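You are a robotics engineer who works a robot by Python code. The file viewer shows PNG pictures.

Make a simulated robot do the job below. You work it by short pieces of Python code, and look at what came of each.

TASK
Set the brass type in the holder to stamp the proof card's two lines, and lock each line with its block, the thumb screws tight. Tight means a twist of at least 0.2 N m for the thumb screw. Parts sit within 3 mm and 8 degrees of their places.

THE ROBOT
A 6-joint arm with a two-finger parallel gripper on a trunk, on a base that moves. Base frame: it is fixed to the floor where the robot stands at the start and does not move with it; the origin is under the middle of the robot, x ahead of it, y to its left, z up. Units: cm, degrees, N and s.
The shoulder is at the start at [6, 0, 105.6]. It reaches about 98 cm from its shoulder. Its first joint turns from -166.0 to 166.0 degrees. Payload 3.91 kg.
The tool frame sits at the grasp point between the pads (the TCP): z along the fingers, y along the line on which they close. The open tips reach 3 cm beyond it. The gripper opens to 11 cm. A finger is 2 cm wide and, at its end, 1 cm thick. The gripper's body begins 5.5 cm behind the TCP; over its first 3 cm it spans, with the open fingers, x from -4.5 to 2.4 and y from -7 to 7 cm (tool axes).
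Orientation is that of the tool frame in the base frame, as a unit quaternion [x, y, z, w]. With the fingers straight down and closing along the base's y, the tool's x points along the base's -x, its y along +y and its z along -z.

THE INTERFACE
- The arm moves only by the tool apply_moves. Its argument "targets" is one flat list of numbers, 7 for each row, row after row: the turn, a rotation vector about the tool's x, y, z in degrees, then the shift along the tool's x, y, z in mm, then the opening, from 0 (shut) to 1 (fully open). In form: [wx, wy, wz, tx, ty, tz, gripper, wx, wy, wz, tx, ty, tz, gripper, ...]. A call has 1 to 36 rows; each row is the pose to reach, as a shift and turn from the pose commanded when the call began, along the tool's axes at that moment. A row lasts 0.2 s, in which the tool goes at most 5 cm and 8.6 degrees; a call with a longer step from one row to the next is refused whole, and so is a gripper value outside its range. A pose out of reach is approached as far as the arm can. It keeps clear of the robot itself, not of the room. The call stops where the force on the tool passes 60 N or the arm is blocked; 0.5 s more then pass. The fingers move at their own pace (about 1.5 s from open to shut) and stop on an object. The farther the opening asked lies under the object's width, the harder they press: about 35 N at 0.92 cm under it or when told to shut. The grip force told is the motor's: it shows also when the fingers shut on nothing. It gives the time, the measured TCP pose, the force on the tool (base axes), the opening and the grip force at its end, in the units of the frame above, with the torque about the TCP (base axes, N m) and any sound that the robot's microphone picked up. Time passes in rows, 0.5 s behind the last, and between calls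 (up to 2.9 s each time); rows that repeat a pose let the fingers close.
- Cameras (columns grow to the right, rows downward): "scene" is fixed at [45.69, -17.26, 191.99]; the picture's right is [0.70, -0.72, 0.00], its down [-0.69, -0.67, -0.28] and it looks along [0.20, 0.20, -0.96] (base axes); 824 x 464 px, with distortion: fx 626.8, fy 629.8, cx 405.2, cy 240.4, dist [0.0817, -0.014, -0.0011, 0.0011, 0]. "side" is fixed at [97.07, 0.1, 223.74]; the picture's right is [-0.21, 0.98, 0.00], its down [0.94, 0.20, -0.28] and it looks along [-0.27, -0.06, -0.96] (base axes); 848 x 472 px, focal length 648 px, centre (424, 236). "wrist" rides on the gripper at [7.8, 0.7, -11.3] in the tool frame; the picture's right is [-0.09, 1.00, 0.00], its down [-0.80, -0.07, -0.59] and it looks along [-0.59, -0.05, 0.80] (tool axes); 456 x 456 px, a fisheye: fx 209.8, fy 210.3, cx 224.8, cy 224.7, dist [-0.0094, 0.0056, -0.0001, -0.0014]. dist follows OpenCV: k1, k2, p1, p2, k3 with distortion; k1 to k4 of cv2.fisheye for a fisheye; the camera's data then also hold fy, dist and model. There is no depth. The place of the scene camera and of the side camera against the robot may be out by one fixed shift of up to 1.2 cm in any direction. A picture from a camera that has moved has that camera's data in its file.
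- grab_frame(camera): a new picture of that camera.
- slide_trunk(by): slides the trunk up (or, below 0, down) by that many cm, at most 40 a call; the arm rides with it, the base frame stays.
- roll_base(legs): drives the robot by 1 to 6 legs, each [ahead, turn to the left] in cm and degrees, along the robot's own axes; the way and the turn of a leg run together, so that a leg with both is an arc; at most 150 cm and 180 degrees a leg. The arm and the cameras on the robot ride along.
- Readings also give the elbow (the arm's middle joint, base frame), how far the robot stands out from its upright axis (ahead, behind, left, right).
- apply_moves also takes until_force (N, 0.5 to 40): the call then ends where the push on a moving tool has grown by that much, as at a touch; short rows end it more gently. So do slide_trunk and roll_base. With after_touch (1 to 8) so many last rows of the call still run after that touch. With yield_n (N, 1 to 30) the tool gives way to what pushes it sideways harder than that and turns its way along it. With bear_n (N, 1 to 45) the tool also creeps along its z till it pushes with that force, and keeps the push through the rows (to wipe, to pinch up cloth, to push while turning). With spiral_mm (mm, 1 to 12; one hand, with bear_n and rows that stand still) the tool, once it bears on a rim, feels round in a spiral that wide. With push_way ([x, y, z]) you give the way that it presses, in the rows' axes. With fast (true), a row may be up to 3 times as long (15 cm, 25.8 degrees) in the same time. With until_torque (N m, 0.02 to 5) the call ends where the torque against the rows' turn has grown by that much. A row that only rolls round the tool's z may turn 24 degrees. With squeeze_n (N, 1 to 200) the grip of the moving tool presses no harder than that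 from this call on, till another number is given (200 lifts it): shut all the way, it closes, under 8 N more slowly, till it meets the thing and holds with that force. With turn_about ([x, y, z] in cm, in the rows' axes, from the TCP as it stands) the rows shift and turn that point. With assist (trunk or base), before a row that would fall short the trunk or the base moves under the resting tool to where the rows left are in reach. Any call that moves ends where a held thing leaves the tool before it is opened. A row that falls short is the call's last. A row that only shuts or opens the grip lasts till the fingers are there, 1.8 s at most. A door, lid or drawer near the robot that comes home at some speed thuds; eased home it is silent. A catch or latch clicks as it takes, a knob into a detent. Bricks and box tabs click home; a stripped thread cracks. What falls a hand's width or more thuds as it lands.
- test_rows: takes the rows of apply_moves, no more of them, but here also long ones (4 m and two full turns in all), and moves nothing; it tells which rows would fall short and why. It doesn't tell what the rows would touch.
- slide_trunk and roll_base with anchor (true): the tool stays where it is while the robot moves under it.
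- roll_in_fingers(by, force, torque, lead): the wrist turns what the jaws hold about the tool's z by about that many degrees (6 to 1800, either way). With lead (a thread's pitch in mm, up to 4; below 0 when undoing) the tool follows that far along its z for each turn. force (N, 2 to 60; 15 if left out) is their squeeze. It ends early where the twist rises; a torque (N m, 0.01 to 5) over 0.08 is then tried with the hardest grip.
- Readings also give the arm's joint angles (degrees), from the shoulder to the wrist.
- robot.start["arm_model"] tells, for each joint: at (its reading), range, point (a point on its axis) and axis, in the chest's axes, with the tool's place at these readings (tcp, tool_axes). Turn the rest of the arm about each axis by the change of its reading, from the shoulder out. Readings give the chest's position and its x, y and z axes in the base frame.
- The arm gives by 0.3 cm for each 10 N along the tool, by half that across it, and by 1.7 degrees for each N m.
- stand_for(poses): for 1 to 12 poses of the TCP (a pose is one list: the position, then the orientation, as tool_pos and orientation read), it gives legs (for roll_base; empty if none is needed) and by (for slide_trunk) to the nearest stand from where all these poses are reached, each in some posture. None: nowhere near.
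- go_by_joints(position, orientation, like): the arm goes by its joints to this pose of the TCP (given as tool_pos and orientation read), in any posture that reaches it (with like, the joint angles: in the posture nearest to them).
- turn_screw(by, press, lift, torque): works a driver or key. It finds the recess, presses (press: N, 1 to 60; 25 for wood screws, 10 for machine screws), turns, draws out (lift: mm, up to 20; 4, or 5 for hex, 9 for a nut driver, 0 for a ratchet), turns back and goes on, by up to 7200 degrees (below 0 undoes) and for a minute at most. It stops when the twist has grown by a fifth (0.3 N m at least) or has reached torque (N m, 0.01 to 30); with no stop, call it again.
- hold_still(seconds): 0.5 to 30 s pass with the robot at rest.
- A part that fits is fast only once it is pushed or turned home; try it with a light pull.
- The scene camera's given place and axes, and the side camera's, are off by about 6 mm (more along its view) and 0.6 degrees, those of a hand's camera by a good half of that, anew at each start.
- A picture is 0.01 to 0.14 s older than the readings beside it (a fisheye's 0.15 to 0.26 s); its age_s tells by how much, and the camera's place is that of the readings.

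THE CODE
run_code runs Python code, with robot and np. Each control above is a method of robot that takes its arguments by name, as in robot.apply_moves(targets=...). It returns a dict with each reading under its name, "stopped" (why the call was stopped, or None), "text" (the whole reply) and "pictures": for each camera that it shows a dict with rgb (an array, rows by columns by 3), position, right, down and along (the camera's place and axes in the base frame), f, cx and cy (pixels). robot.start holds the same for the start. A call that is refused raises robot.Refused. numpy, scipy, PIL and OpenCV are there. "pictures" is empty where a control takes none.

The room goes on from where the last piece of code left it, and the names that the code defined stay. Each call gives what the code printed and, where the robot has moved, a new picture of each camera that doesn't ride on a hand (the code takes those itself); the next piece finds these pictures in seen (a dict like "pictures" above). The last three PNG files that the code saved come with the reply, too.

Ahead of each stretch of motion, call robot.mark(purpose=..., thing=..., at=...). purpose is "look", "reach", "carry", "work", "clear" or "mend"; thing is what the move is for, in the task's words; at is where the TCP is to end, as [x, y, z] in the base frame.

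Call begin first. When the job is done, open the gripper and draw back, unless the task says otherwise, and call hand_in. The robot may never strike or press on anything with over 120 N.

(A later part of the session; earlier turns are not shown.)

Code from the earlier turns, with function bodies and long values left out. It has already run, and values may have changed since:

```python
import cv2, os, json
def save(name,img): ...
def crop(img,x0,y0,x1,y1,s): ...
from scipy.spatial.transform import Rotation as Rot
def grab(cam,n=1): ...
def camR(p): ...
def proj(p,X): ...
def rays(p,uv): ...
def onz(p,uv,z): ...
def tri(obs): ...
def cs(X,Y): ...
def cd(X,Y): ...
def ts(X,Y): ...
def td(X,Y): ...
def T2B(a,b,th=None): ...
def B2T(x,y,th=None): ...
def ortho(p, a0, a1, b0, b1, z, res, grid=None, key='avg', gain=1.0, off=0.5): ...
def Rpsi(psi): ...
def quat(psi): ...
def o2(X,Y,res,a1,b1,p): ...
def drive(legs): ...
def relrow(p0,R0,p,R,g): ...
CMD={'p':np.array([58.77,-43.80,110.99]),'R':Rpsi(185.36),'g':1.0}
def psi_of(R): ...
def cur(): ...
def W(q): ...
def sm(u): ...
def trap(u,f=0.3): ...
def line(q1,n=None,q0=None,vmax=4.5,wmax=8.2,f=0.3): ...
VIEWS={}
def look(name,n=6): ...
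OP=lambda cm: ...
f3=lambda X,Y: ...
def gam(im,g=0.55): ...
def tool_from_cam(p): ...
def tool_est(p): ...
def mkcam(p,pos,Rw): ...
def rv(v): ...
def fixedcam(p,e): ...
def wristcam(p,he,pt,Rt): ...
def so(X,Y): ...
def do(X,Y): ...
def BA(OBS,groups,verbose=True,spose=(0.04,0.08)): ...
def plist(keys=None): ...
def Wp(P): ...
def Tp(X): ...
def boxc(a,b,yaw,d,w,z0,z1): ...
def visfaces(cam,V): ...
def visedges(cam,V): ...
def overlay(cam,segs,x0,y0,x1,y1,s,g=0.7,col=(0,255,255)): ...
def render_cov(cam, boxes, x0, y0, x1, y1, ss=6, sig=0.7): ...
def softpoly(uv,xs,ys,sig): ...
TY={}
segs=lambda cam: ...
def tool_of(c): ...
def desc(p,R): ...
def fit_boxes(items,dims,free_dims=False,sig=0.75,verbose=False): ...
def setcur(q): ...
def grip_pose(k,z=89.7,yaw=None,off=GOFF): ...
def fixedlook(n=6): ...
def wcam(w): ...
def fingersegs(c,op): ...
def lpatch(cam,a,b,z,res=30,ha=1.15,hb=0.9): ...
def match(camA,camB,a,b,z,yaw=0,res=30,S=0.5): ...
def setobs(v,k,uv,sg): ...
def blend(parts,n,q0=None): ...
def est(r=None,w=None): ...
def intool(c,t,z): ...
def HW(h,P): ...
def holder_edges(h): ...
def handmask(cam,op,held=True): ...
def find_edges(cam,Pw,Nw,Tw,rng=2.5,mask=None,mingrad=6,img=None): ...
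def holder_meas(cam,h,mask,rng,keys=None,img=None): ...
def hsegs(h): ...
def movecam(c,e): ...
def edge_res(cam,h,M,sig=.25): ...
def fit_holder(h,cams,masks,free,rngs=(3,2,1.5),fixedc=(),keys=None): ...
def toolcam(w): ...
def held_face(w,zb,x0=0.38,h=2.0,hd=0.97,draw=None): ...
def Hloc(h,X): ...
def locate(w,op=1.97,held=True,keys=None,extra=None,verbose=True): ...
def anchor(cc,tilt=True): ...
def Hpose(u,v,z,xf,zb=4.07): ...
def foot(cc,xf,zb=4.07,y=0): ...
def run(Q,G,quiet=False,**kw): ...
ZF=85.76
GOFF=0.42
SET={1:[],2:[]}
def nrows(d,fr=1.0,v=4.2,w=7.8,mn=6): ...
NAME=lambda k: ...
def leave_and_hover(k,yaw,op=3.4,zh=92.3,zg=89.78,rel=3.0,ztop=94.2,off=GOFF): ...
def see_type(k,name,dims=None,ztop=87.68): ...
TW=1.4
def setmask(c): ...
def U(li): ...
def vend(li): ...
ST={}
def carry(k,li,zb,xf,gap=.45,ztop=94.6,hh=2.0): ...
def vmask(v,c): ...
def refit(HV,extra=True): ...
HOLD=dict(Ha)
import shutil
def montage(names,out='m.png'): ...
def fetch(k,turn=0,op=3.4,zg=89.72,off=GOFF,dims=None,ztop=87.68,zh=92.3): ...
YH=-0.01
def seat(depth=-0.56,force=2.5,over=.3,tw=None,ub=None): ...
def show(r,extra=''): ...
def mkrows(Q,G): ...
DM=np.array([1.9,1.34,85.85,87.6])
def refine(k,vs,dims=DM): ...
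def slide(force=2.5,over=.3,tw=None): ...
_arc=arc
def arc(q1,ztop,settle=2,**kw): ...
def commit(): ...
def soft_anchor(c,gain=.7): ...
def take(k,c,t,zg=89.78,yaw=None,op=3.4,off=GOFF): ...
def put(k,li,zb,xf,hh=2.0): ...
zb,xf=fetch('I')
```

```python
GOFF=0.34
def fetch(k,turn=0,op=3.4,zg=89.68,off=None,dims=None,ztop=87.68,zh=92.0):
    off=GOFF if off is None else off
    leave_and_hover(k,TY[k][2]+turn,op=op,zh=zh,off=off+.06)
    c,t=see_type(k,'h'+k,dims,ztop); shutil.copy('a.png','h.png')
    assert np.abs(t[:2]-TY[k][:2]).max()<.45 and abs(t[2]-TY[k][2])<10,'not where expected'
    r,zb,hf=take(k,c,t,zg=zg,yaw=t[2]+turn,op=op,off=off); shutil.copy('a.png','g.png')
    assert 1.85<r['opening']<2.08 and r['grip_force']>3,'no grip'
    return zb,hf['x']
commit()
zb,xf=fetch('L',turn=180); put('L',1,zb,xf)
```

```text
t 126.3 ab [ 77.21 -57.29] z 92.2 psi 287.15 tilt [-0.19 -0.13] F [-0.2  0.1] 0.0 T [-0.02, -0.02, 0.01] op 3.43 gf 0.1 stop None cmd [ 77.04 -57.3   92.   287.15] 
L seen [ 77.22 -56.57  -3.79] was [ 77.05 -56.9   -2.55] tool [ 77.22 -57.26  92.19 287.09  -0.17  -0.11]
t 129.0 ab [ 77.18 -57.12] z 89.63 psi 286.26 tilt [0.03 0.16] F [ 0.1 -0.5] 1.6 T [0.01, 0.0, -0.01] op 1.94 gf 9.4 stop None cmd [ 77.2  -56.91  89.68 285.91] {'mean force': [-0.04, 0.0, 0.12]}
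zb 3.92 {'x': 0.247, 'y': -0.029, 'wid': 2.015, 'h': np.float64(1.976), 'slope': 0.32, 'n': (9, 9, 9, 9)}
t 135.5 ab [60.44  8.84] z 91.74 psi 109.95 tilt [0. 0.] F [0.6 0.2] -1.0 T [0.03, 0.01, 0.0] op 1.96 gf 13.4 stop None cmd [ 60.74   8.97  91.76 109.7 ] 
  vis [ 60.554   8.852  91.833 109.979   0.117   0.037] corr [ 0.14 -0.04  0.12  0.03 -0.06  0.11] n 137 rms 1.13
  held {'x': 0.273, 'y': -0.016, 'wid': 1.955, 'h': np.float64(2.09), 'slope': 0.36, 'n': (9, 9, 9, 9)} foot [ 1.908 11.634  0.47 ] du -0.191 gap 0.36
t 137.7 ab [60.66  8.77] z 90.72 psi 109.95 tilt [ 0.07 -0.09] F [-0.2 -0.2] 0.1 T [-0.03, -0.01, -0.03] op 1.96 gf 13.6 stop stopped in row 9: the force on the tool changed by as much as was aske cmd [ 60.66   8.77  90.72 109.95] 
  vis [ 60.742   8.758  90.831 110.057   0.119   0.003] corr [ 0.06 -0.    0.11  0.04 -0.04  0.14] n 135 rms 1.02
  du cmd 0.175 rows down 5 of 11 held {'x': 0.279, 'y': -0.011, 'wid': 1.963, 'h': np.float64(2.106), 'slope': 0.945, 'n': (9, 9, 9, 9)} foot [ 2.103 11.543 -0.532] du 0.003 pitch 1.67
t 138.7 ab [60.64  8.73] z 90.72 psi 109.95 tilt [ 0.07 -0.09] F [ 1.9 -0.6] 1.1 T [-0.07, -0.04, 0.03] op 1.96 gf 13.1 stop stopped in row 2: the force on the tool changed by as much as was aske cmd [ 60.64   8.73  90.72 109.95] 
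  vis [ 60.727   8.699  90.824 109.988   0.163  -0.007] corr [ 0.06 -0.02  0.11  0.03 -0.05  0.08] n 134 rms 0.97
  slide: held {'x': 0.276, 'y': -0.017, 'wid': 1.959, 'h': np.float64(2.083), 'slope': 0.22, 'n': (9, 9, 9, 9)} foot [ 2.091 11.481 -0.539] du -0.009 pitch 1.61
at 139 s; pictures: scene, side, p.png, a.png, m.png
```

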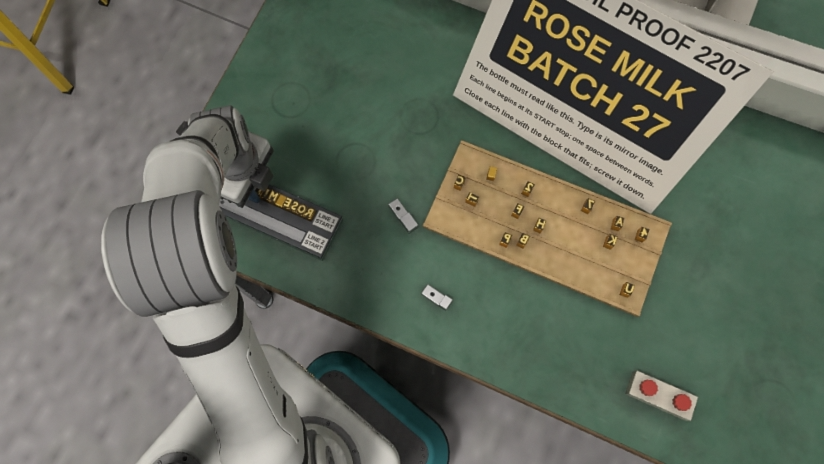

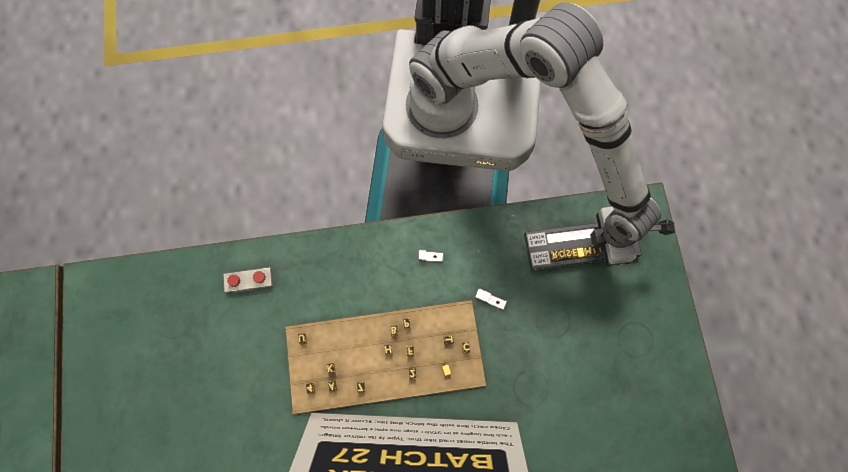

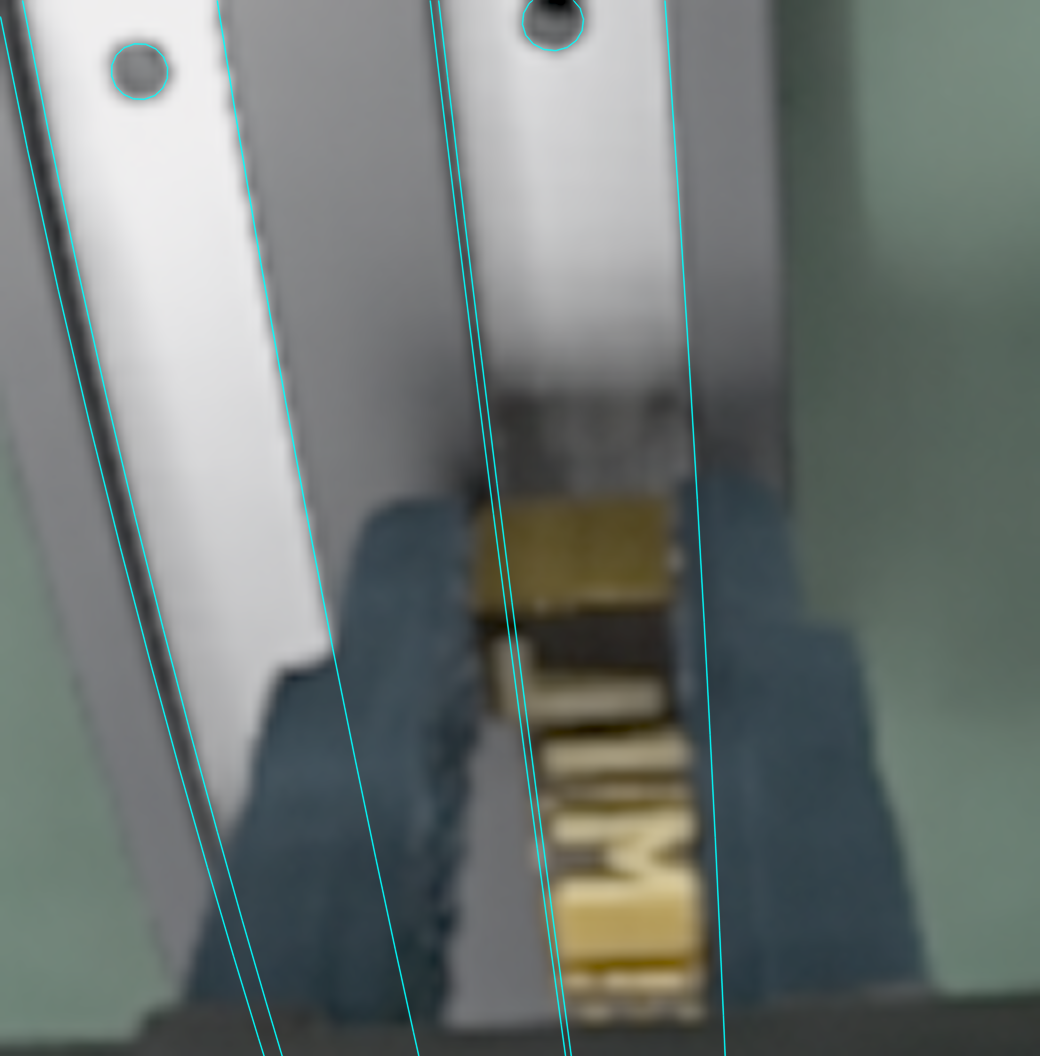

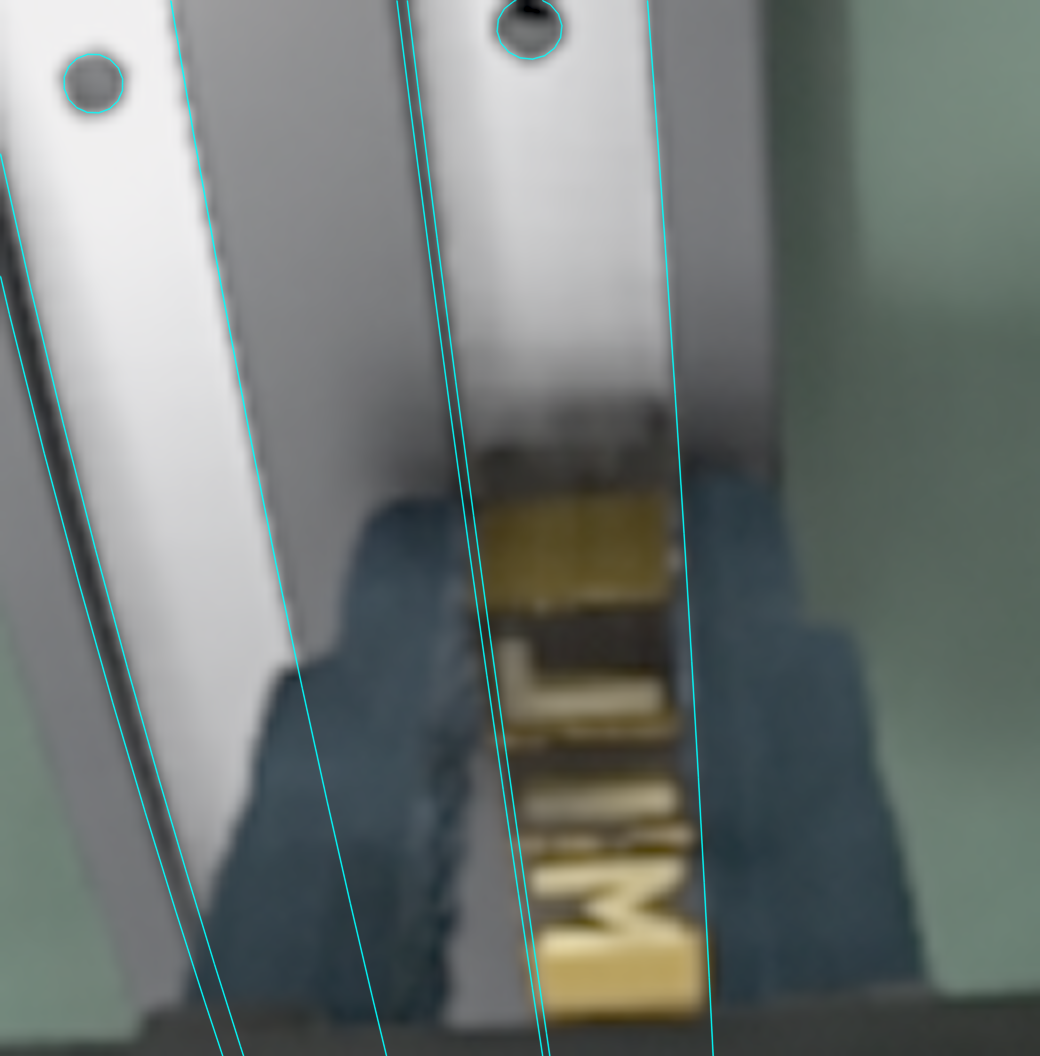

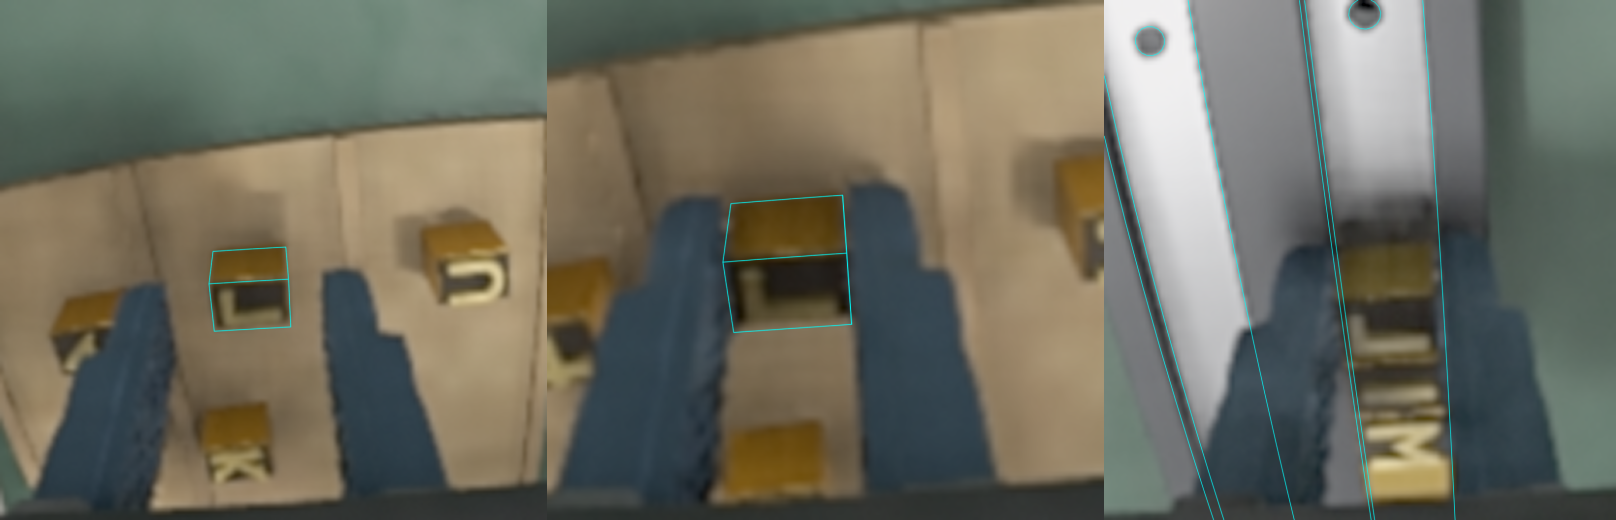

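```python
print(CMD['r']['text'])
cs_=[locate(VIEWS[v],extra=setmask) for v in('sI','sL')]
zl=HOLD['zt']-.7+2.1
ims=[ortho(c_,59,62.6,2,10,zl,160,.5,gain=1.6) for c_ in cs_]
for im in ims:
    for i in range(3,10):
        x=int((10-(HOLD['b']+1.4*i))*160); cv2.line(im,(x,60),(x,130),(0,255,255),1)
save('a.png',np.vstack(ims))
```

```text
time: 138.7
tool_pos: [54.15, 28.66, 90.72]
orientation: [0.574, 0.819, 0.0, 0.001]
force: [2.0, 0.1, 1.1]
ft_torque: [-0.07, -0.04, 0.03]
opening: 1.96
grip_force: 13.1
joint angles: [-52.4, 29.1, 0.0, 114.2, -0.3, 36.6, 128.1]
elbow: [40.79, 7.4, 138.89]
joints allow a turn about the tool's z of: [40.0, -300.0]
trunk travel left (down, up): [-48.1, 12.9]
robot x, y, heading: [22.71, -12.2, 5.4]
stands out: [41.3, 26.0, 48.1, 26.3]
chest position: [22.62, -12.38, 105.63]
chest axes: [[0.9956, 0.0938, -0.0002], [-0.0938, 0.9956, 0.0], [0.0002, 0.0, 1.0]]
stopped in row 2: the force on the tool changed by as much as was asked; the commanded pose now lies on the row's line, as far along as the tool got
  vis [ 60.811   7.221  90.888 109.609  -0.016  -0.084] corr [-0.08 -0.   -0.07  0.07 -0.09  0.07] n 165 rms 0.58
  vis [ 60.727   8.699  90.824 109.988   0.163  -0.007] corr [ 0.06 -0.02  0.11  0.03 -0.05  0.08] n 134 rms 0.97
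at 139 s; pictures: a.png
```

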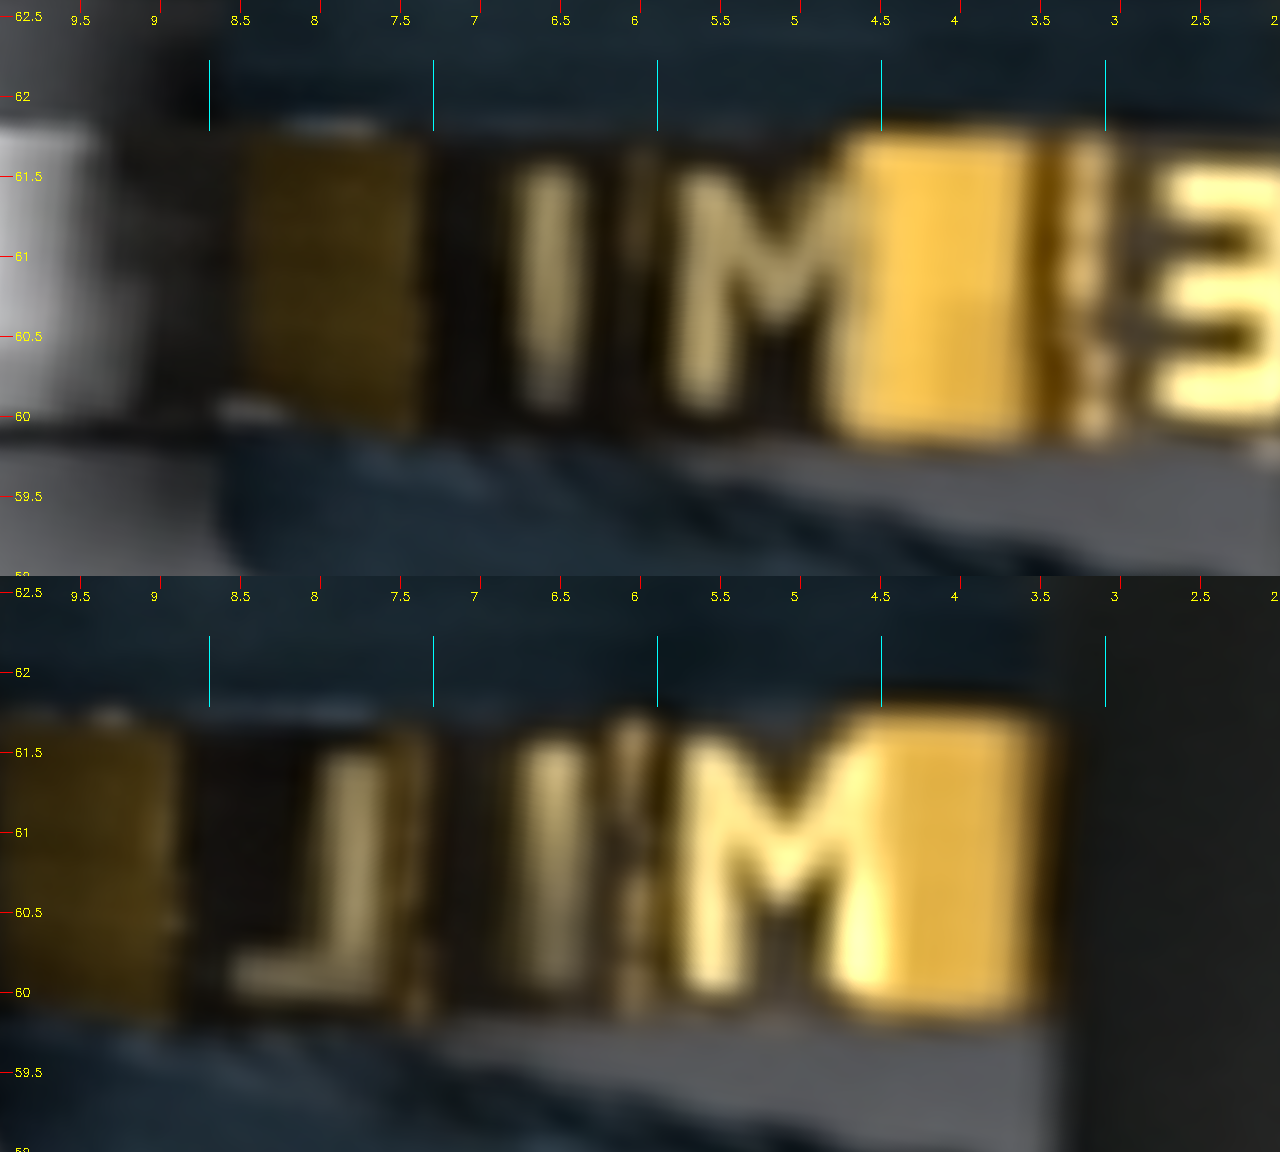

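```python
SET[1][-1]=('I',9.93); SET[1].append(('L',11.44)); print(SET)
leave_and_hover('K',3.5,op=2.6,zh=92.0,off=.38)
c,t=see_type('K','hK'); tA=np.array(TY['A'])
for i in range(2): tA=fit_boxes({'A':(*tA,[c])},DM)[0]['A']
print('A',tA)
zb0=tool_of(c)[0][2]-ZF; print(held_face(VIEWS['hK'],zb0,x0=.3), intool(c,t,ZF), intool(c,tA,ZF))
save('a.png',overlay(c,visedges(c,boxc(*t,2.0,1.4,ZF,87.68))+visedges(c,boxc(*tA,2.0,1.4,ZF,87.68))+fingersegs(c,2.6),180,150,300,240,10))
```

```text
{1: [('R', 1.53), ('O', 2.933007629935854), ('S', 4.328129503365355), ('E', 5.7386720295199), ('sp1', 7.144201387096907), ('M', 8.546681385830908), ('I', 9.93), ('L', 11.44)], 2: []}
t 144.9 ab [ 77.93 -51.26] z 92.0 psi 112.68 tilt [-0.09 -0.07] F [0.1 0.6] 0.0 T [0.0, 0.0, -0.01] op 2.63 gf 0.0 stop None cmd [ 78.2  -51.18  92.   113.2 ] 
K seen [ 78.32 -51.51   0.87] was [ 78.23 -51.55   2.65] tool [ 77.9  -51.21  92.01 112.63  -0.12  -0.04]
A [ 81.97872509 -51.53260924   6.40605701]
numpy/_core/fromnumeric.py:3860: RuntimeWarning: Mean of empty slice.
  return _methods._mean(a, axis=axis, dtype=dtype,
numpy/_core/_methods.py:144: RuntimeWarning: invalid value encountered in scalar divide
  ret = ret.dtype.type(ret / rcount)
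{'x': 0.406, 'y': 0, 'wid': nan, 'h': np.float64(1.97), 'slope': -0.509, 'n': (8, 8, 0, 0)} [-0.3148969   0.41363987  6.24543352 -2.05936688] [-0.52717499  4.06863061  6.23762952  3.47265761]
at 145 s; pictures: scene, side, a.png
```

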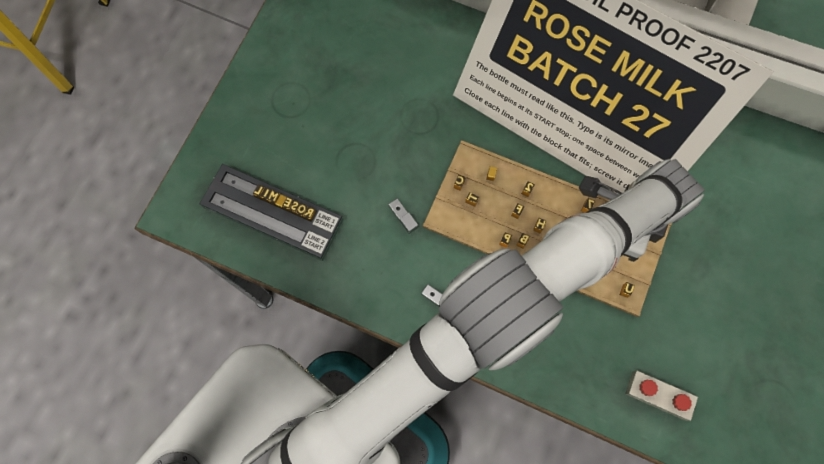

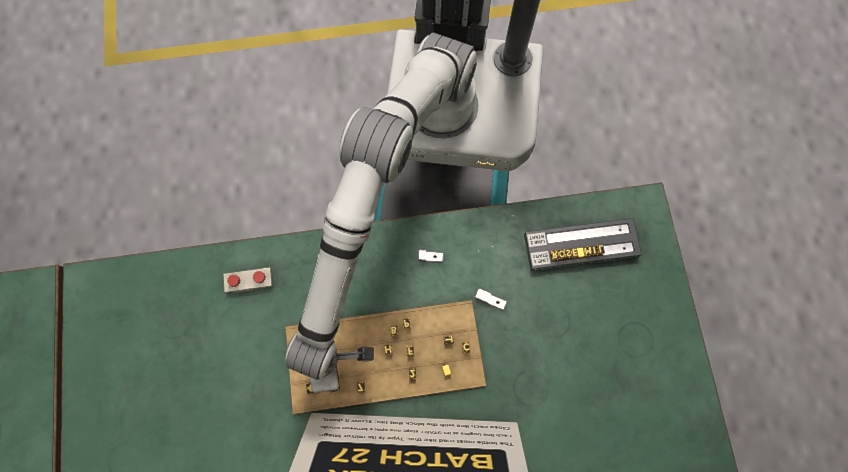

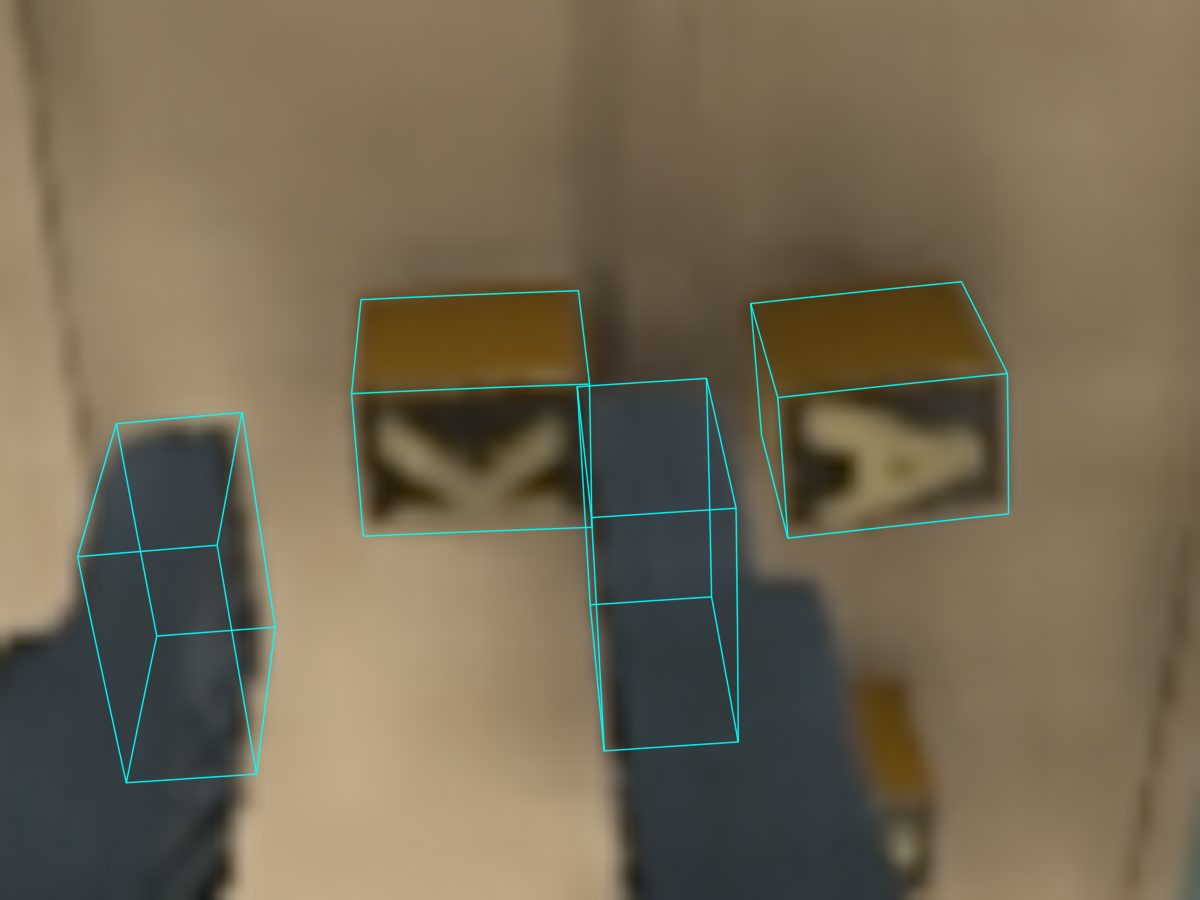

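```python
TY['K']=[t[0]-.05,t[1],2.0]; TY['A']=list(tA); g=grip_pose('K',z=89.7,off=.34); soft_anchor(c,.9)
robot.mark(purpose='reach',thing='brass type K',at=W(g).tolist())
d=g-cur(); Q=blend([([d[0],d[1],0,d[3]],0,.35),([0,0,d[2],0],0,1)],7)
r=run(np.vstack([Q,g]),OP(2.6),until_force=3)
w=look('dK'); c=wcam(w); print(held_face(w,tool_of(c)[0][2]-ZF,x0=.3,draw='h.png'))
if r['stopped'] is None:
    r=run([g],0.0,squeeze_n=7); w=look('gK'); zb=.7*(tool_est(w)[0][2]-ZF)+.3*(89.75-ZF)+.05
    hf=held_face(w,zb,x0=.3,draw='g.png'); print(zb,hf)
    assert 1.85<r['opening']<2.08 and r['grip_force']>3,'no grip'
    put('K',1,zb,hf['x'])
```

```text
t 146.9 ab [ 78.03 -51.22] z 89.69 psi 111.92 tilt [0.34 0.11] F [ 0.2 -0.3] -0.2 T [0.02, 0.04, 0.03] op 2.63 gf 0.1 stop None cmd [ 78.26 -51.17  89.7  111.7 ] 
{'x': 0.45, 'y': 0.091, 'wid': 1.968, 'h': np.float64(1.992), 'slope': 0.566, 'n': (9, 9, 9, 9)}
t 147.9 ab [ 78.2  -51.29] z 89.74 psi 111.92 tilt [0.18 0.14] F [-0.   0.2] 0.6 T [0.0, 0.01, -0.01] op 1.93 gf 9.8 stop None cmd [ 78.26 -51.17  89.7  111.7 ] {'mean force': [-0.18, -0.26, 0.37]}
4.046056973325693 {'x': 0.439, 'y': -0.014, 'wid': 2.003, 'h': np.float64(2.015), 'slope': 0.951, 'n': (9, 9, 9, 9)}
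t 154.1 ab [60.37 10.32] z 91.85 psi 109.79 tilt [ 0.04 -0.25] F [0.2 1. ] 0.4 T [-0.03, -0.02, -0.01] op 1.94 gf 13.3 stop None cmd [ 60.74  10.34  91.89 109.7 ] 
  vis [ 60.356  10.267  91.785 109.766   0.072  -0.179] corr [-0.02 -0.11 -0.    0.01 -0.03  0.02] n 104 rms 0.52
  held {'x': 0.467, 'y': -0.023, 'wid': 1.956, 'h': np.float64(2.103), 'slope': -0.9, 'n': (9, 9, 9, 9)} foot [ 1.701 13.228  0.298] du -0.398 gap 0.39
t 156.8 ab [60.72  9.9 ] z 91.1 psi 109.79 tilt [ 0.04 -0.25] F [0.1 0.4] -0.2 T [0.02, -0.01, -0.03] op 1.94 gf 13.3 stop stopped in row 11: the force on the tool changed by as much as was ask cmd [ 60.72   9.9   91.1  109.79] 
  vis [ 60.772   9.913  90.968 109.842   0.153  -0.26 ] corr [ 0.03 -0.03 -0.07  0.01 -0.04  0.08] n 113 rms 0.45
  du cmd 0.375 rows down 5 of 11 held {'x': 0.467, 'y': -0.027, 'wid': 1.975, 'h': np.float64(2.069), 'slope': 0.646, 'n': (9, 9, 9, 9)} foot [ 2.135 12.868 -0.519] du 0.035 pitch 1.43
at 157 s; pictures: scene, side, p.png, a.png, m.png
```

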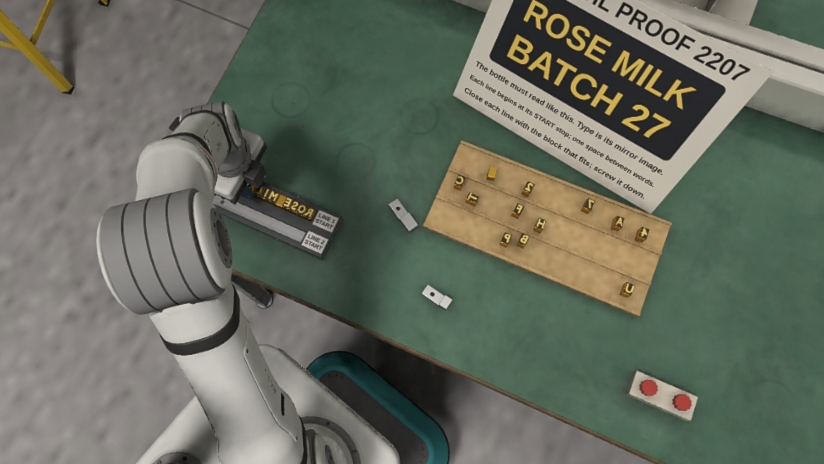

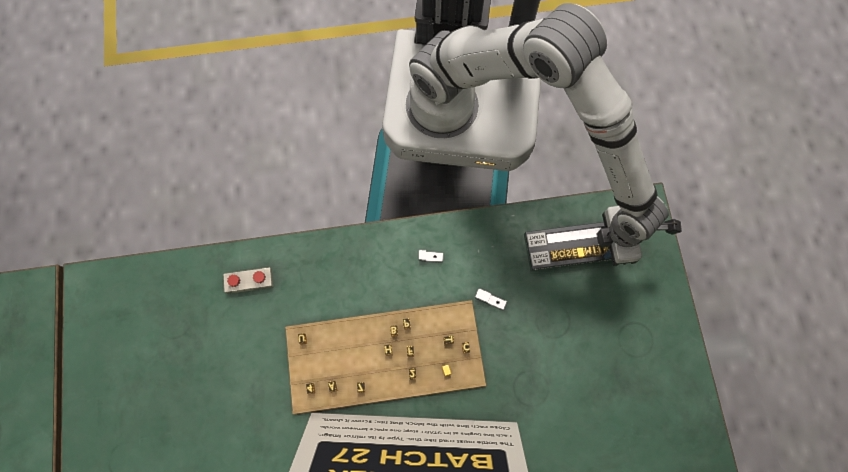

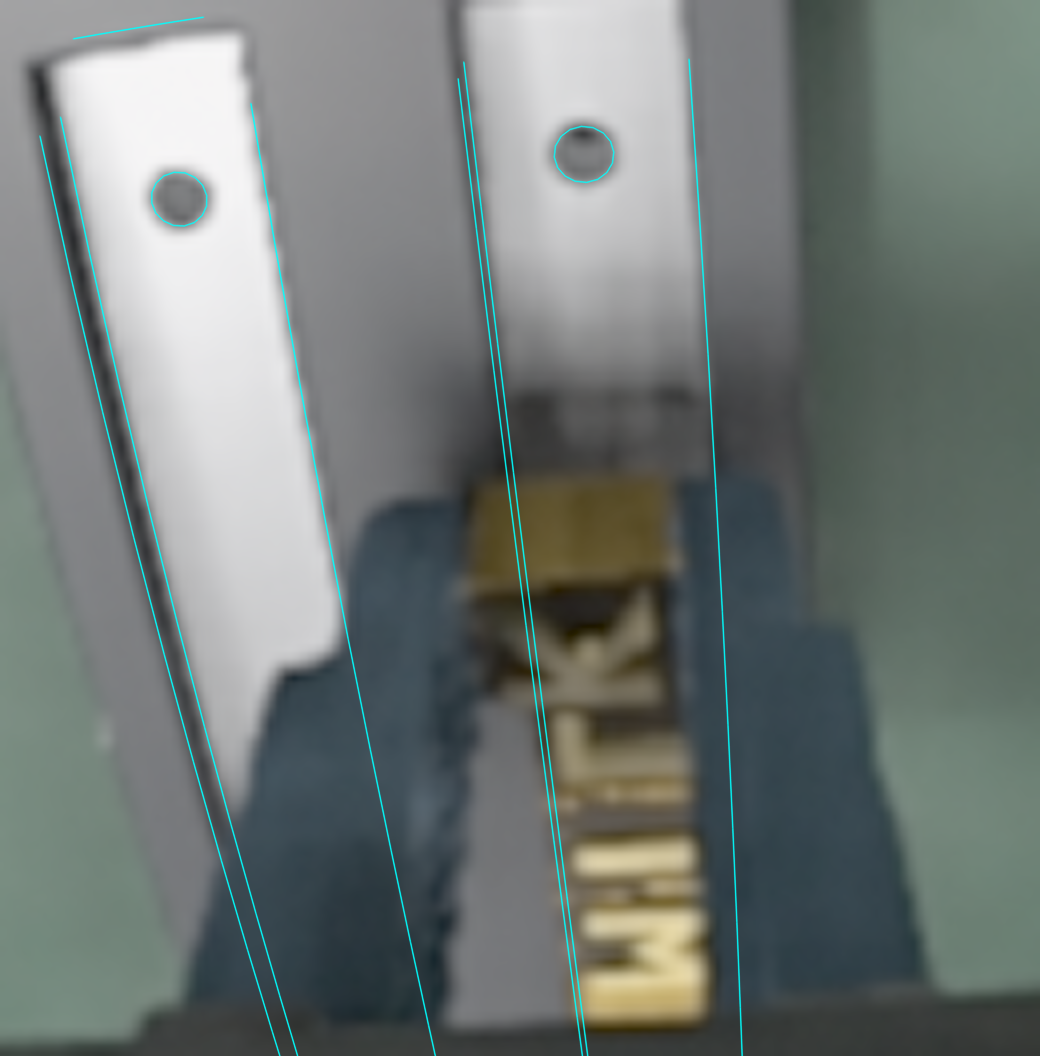

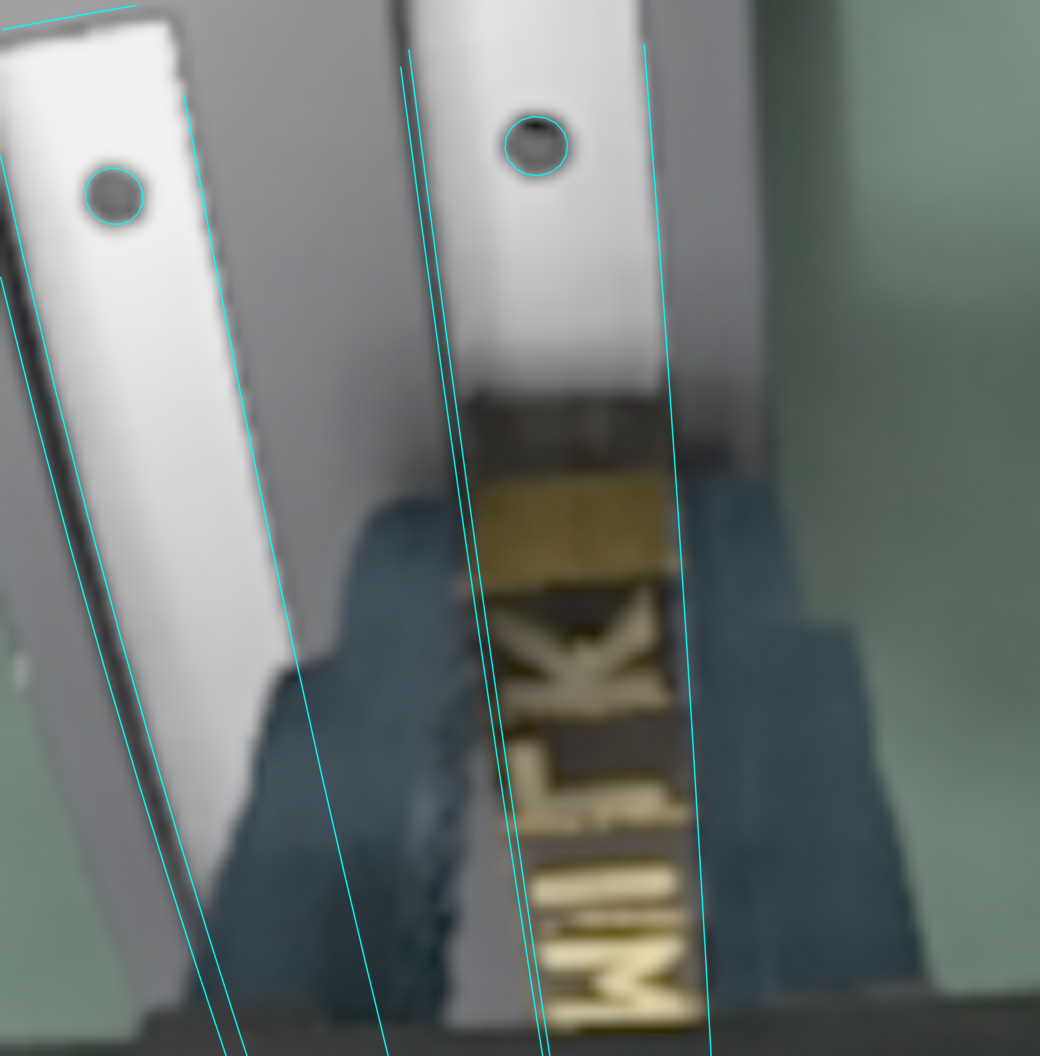

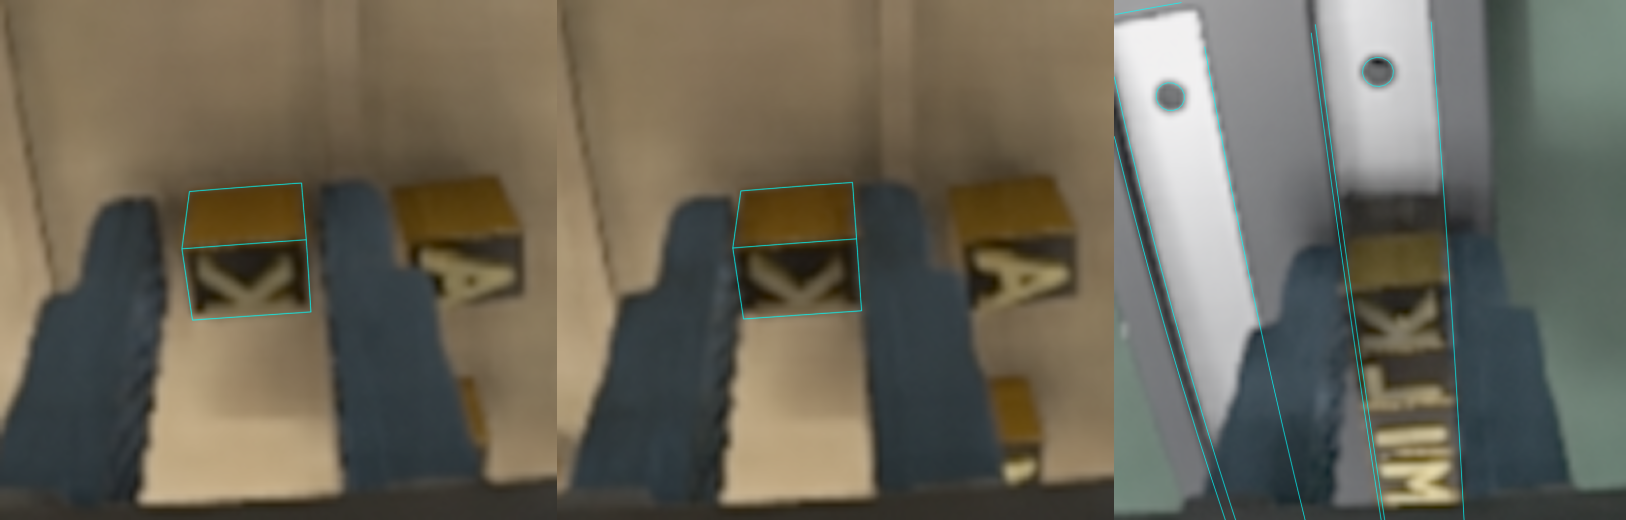

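```python
commit()
def holder_edges(h):
    E={}; t=np.linspace(0,1,40)[:,None]; t2=np.linspace(0,1,7)[:,None]; t3=np.linspace(0,1,10)[:,None]
    def seg(n,A,B,N,tt): 
        P=np.array(A,float)+tt*(np.array(B,float)-np.array(A,float)); E[n]=(P,np.tile(np.array(N,float),(len(P),1)))
    for li,sg in((1,1),(2,-1)):
        u=sg*h['s'];hw=h['hw'];d=-h['dep']
        seg('far%d'%li,(u+hw,.5,0),(u+hw,h['L']-.5,0),(-1,0,0),t)
        seg('farfloor%d'%li,(u+hw,.5,d),(u+hw,h['L']-.5,d),(-1,0,0),t)
        seg('fartop%d'%li,(u+hw,.5,0),(u+hw,h['L']-.5,0),(1,0,0),t)
        seg('near%d'%li,(u-hw,.5,0),(u-hw,h['L']-.5,0),(1,0,0),t)
        seg('nearfloor%d'%li,(u-hw,.5,d),(u-hw,h['L']-.5,d),(1,0,0),t)
        seg('neartop%d'%li,(u-hw,.5,0),(u-hw,h['L']-.5,0),(-1,0,0),t)
        seg('startfloor%d'%li,(u-hw+.4,0,d),(u+hw-.4,0,d),(0,1,0),t2)
        seg('endfloor%d'%li,(u-hw+.4,h['L'],d),(u+hw-.4,h['L'],d),(0,-1,0),t2)
        seg('end%d'%li,(u-hw+.4,h['L'],0),(u+hw-.4,h['L'],0),(0,-1,0),t2)
        seg('labL%d'%li,(u-h['lw']+.3,h['lv0'],0),(u+h['lw']-.3,h['lv0'],0),(0,-1,0),t3)
        seg('labR%d'%li,(u-h['lw']+.3,h['lv1'],0),(u+h['lw']-.3,h['lv1'],0),(0,1,0),t3)
        seg('labN%d'%li,(u-h['lw'],h['lv0']-.3,0),(u-h['lw'],h['lv1']+.3,0),(1,0,0),t3)
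        seg('labF%d'%li,(u+h['lw'],h['lv0']-.3,0),(u+h['lw'],h['lv1']+.3,0),(-1,0,0),t3)
        an=np.arange(16)*np.pi/8; N=np.c_[np.cos(an),np.sin(an),0*an]; E['hole%d'%li]=(np.array([u,h['hv'],d])+h['hr']*N,N)
    return E
def viskeys(cam,h):
    cu,cv,_=Hloc(h,cam['position'])[0]; K=[]
    for li,sg in((1,1),(2,-1)):
        u=sg*h['s']; K+=[k+str(li) for k in('startfloor','labL','labR','labN','labF','hole')]
        K.append(('far' if cu>u+h['hw']-.4 else 'farfloor')+str(li)); K.append(('near' if cu<u-h['hw']+.4 else 'nearfloor')+str(li))
        if cu>u-h['hw']+4.5:K.append('neartop%d'%li)
        if cu<u+h['hw']-4:K.append('fartop%d'%li)
        K.append(('end' if cv>h['L']-.4 else 'endfloor')+str(li))
    return K
_hm=holder_meas
def holder_meas(cam,h,mask,rng,keys=None,img=None):
    K=viskeys(cam,h); return _hm(cam,h,mask,rng,[k for k in K if keys is None or k in keys],img)
def hsegs(h,cam=None):
    S=[]
    for k,(P,N) in holder_edges(h).items():
        if k[:-1] not in('far','near','nearfloor','startfloor','end','labL','labR','labN','labF','hole'): continue
        Pw=HW(h,P); S+=[(Pw[i],Pw[(i+1)%16]) for i in range(16)] if k.startswith('hole') else [(Pw[0],Pw[-1])]
    return S
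full=list(SET[1]); order=[k for k,_ in full]; HV=['w8','w11','w12']; HM={}
for v in HV: HM[v]=handmask(wcam(VIEWS[v]),1.97)
for v in['sO','sS','sE','ssp1','sM','pI','sI','pL','sL','pK','sK']:
    SET[1]=full[:order.index(v[1:])]; c_=wcam(VIEWS[v]); HM[v]=handmask(c_,1.97)|setmask(c_); HV.append(v)
SET[1]=full
Hc,kc=refit(HV,False)
old=dict(HOLD); HOLD=dict(Hc)
for v,xx,zz in(('sO',.276,4.14),('sE',.309,4.02),('sI',.148,4.12),('sK',.467,4.05)):
    print(v,foot(locate(VIEWS[v],extra=lambda c:HM[v]),xx,zz,YH))
```

```text
{'a': 58.646, 'b': -2.495, 'yaw': 0.01, 'zt': 87.437, 'dep': 0.739, 's': 2.103, 'hw': 1.08, 'L': 18.251, 'ow': 4.15, 'v0': -4.5, 'lv0': -0.299, 'lv1': -4.229, 'lw': 1.465, 'hv': 16.411, 'hr': 0.312, 'bias': -0.249} k [ 0. -0. -0.  0. -0.] cost 322.7
[[-0.03 -0.03  0.01  0.03 -0.05 -0.03]
 [ 0.01  0.04  0.02  0.29  0.02  0.02]
 [ 0.01 -0.04 -0.01  0.14  0.01  0.03]
 [-0.04  0.12 -0.    0.24  0.03 -0.01]
 [ 0.03 -0.04 -0.01  0.03  0.03  0.02]
 [ 0.02 -0.02  0.01  0.08  0.02  0.  ]
 [ 0.   -0.   -0.03  0.05  0.   -0.07]
 [-0.15  0.06 -0.01  0.03 -0.   -0.04]
 [-0.03  0.1   0.04  0.05 -0.01 -0.  ]
 [-0.07  0.02 -0.09  0.02 -0.04  0.05]
 [ 0.14 -0.04  0.05  0.02 -0.02  0.02]
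 [ 0.06 -0.    0.08  0.02 -0.02 -0.02]
 [-0.02 -0.08 -0.01 -0.   -0.03 -0.  ]
 [ 0.04  0.01 -0.06  0.01 -0.04  0.04]]
  vis [ 60.755   0.163  90.921 109.531  -0.031   0.186] corr [-0.04  0.11 -0.01  0.32  0.04 -0.03] n 199 rms 0.60
sO [ 2.09816583  2.94751556 -0.65568598]
  vis [ 60.796   2.959  90.891 109.776   0.002  -0.279] corr [ 0.02 -0.02  0.01  0.11  0.03 -0.  ] n 191 rms 0.54
sE [ 2.14063359  5.74338608 -0.56752195]
  vis [ 60.82    7.243  90.864 109.604  -0.055  -0.116] corr [-0.07  0.02 -0.09  0.04 -0.06  0.06] n 148 rms 0.44
sI [ 2.16230927  9.87736194 -0.69392309]
  vis [ 60.781   9.952  90.976 109.813   0.17   -0.257] corr [ 0.04  0.   -0.06  0.01 -0.06  0.05] n 118 rms 0.52
sK [ 2.13826174 12.89616856 -0.51354555]
at 157 s; pictures: none, as the robot has not moved
```

```python
def vend(li): return SET[li][-1][1] if SET[li] else 0.12
GOFF=0.38
zb,xf=fetch('B',op=2.9); put('B',2,zb,xf)
```

```text
t 161.9 ab [ 72.3  -37.57] z 92.07 psi 104.06 tilt [0.19 0.12] F [0.1 0.9] -1.2 T [-0.03, -0.01, 0.0] op 2.9 gf 0.0 stop None cmd [ 72.31 -37.3   92.   104.15] 
B seen [ 72.2  -37.81  -4.12] was [ 72.27 -37.74  -5.55] tool [ 72.28 -37.49  92.1  104.06   0.23   0.11]
t 164.1 ab [ 72.25 -37.49] z 89.54 psi 105.44 tilt [0.19 0.12] F [-0.9 -0. ] -0.9 T [-0.01, 0.01, 0.0] op 1.97 gf 6.2 stop None cmd [ 72.23 -37.43  89.68 105.58] {'mean force': [0.02, -0.04, -0.2]}
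zb 3.92 {'x': 0.383, 'y': 0.006, 'wid': 2.061, 'h': np.float64(2.059), 'slope': -1.019, 'n': (9, 9, 9, 9)}
t 168.4 ab [56.62 -0.79] z 91.79 psi 109.38 tilt [0. 0.] F [0.2 0.2] -0.4 T [0.0, 0.01, 0.02] op 1.93 gf 12.9 stop None cmd [ 56.54  -0.91  91.76 109.71] 
  vis [ 56.53   -0.798  91.805 109.289  -0.026   0.27 ] corr [-0.11  0.01  0.08  0.21  0.03 -0.11] n 125 rms 0.73
  held {'x': 0.375, 'y': -0.037, 'wid': 1.966, 'h': np.float64(2.054), 'slope': 1.864, 'n': (9, 9, 9, 9)} foot [-2.151  2.092  0.445] du -0.048 gap 0.57
t 170.7 ab [56.56 -1.52] z 90.8 psi 109.95 tilt [0.03 0.16] F [0.5 0.6] 0.6 T [0.04, 0.01, 0.0] op 1.93 gf 13.2 stop stopped in row 9: the force on the tool changed by as much as was aske cmd [ 56.56  -1.52  90.8  109.95] 
  vis [ 56.522  -1.36   90.71  109.797  -0.018   0.359] corr [-0.03  0.08 -0.02  0.2   0.1  -0.13] n 95 rms 0.72
  du cmd 0.011 rows down 4 of 10 held {'x': 0.4, 'y': -0.034, 'wid': 1.967, 'h': np.float64(2.077), 'slope': -0.458, 'n': (9, 9, 9, 9)} foot [-2.135  1.561 -0.649] du -0.032 pitch 1.44
at 171 s; pictures: scene, side, p.png, a.png, m.png
```

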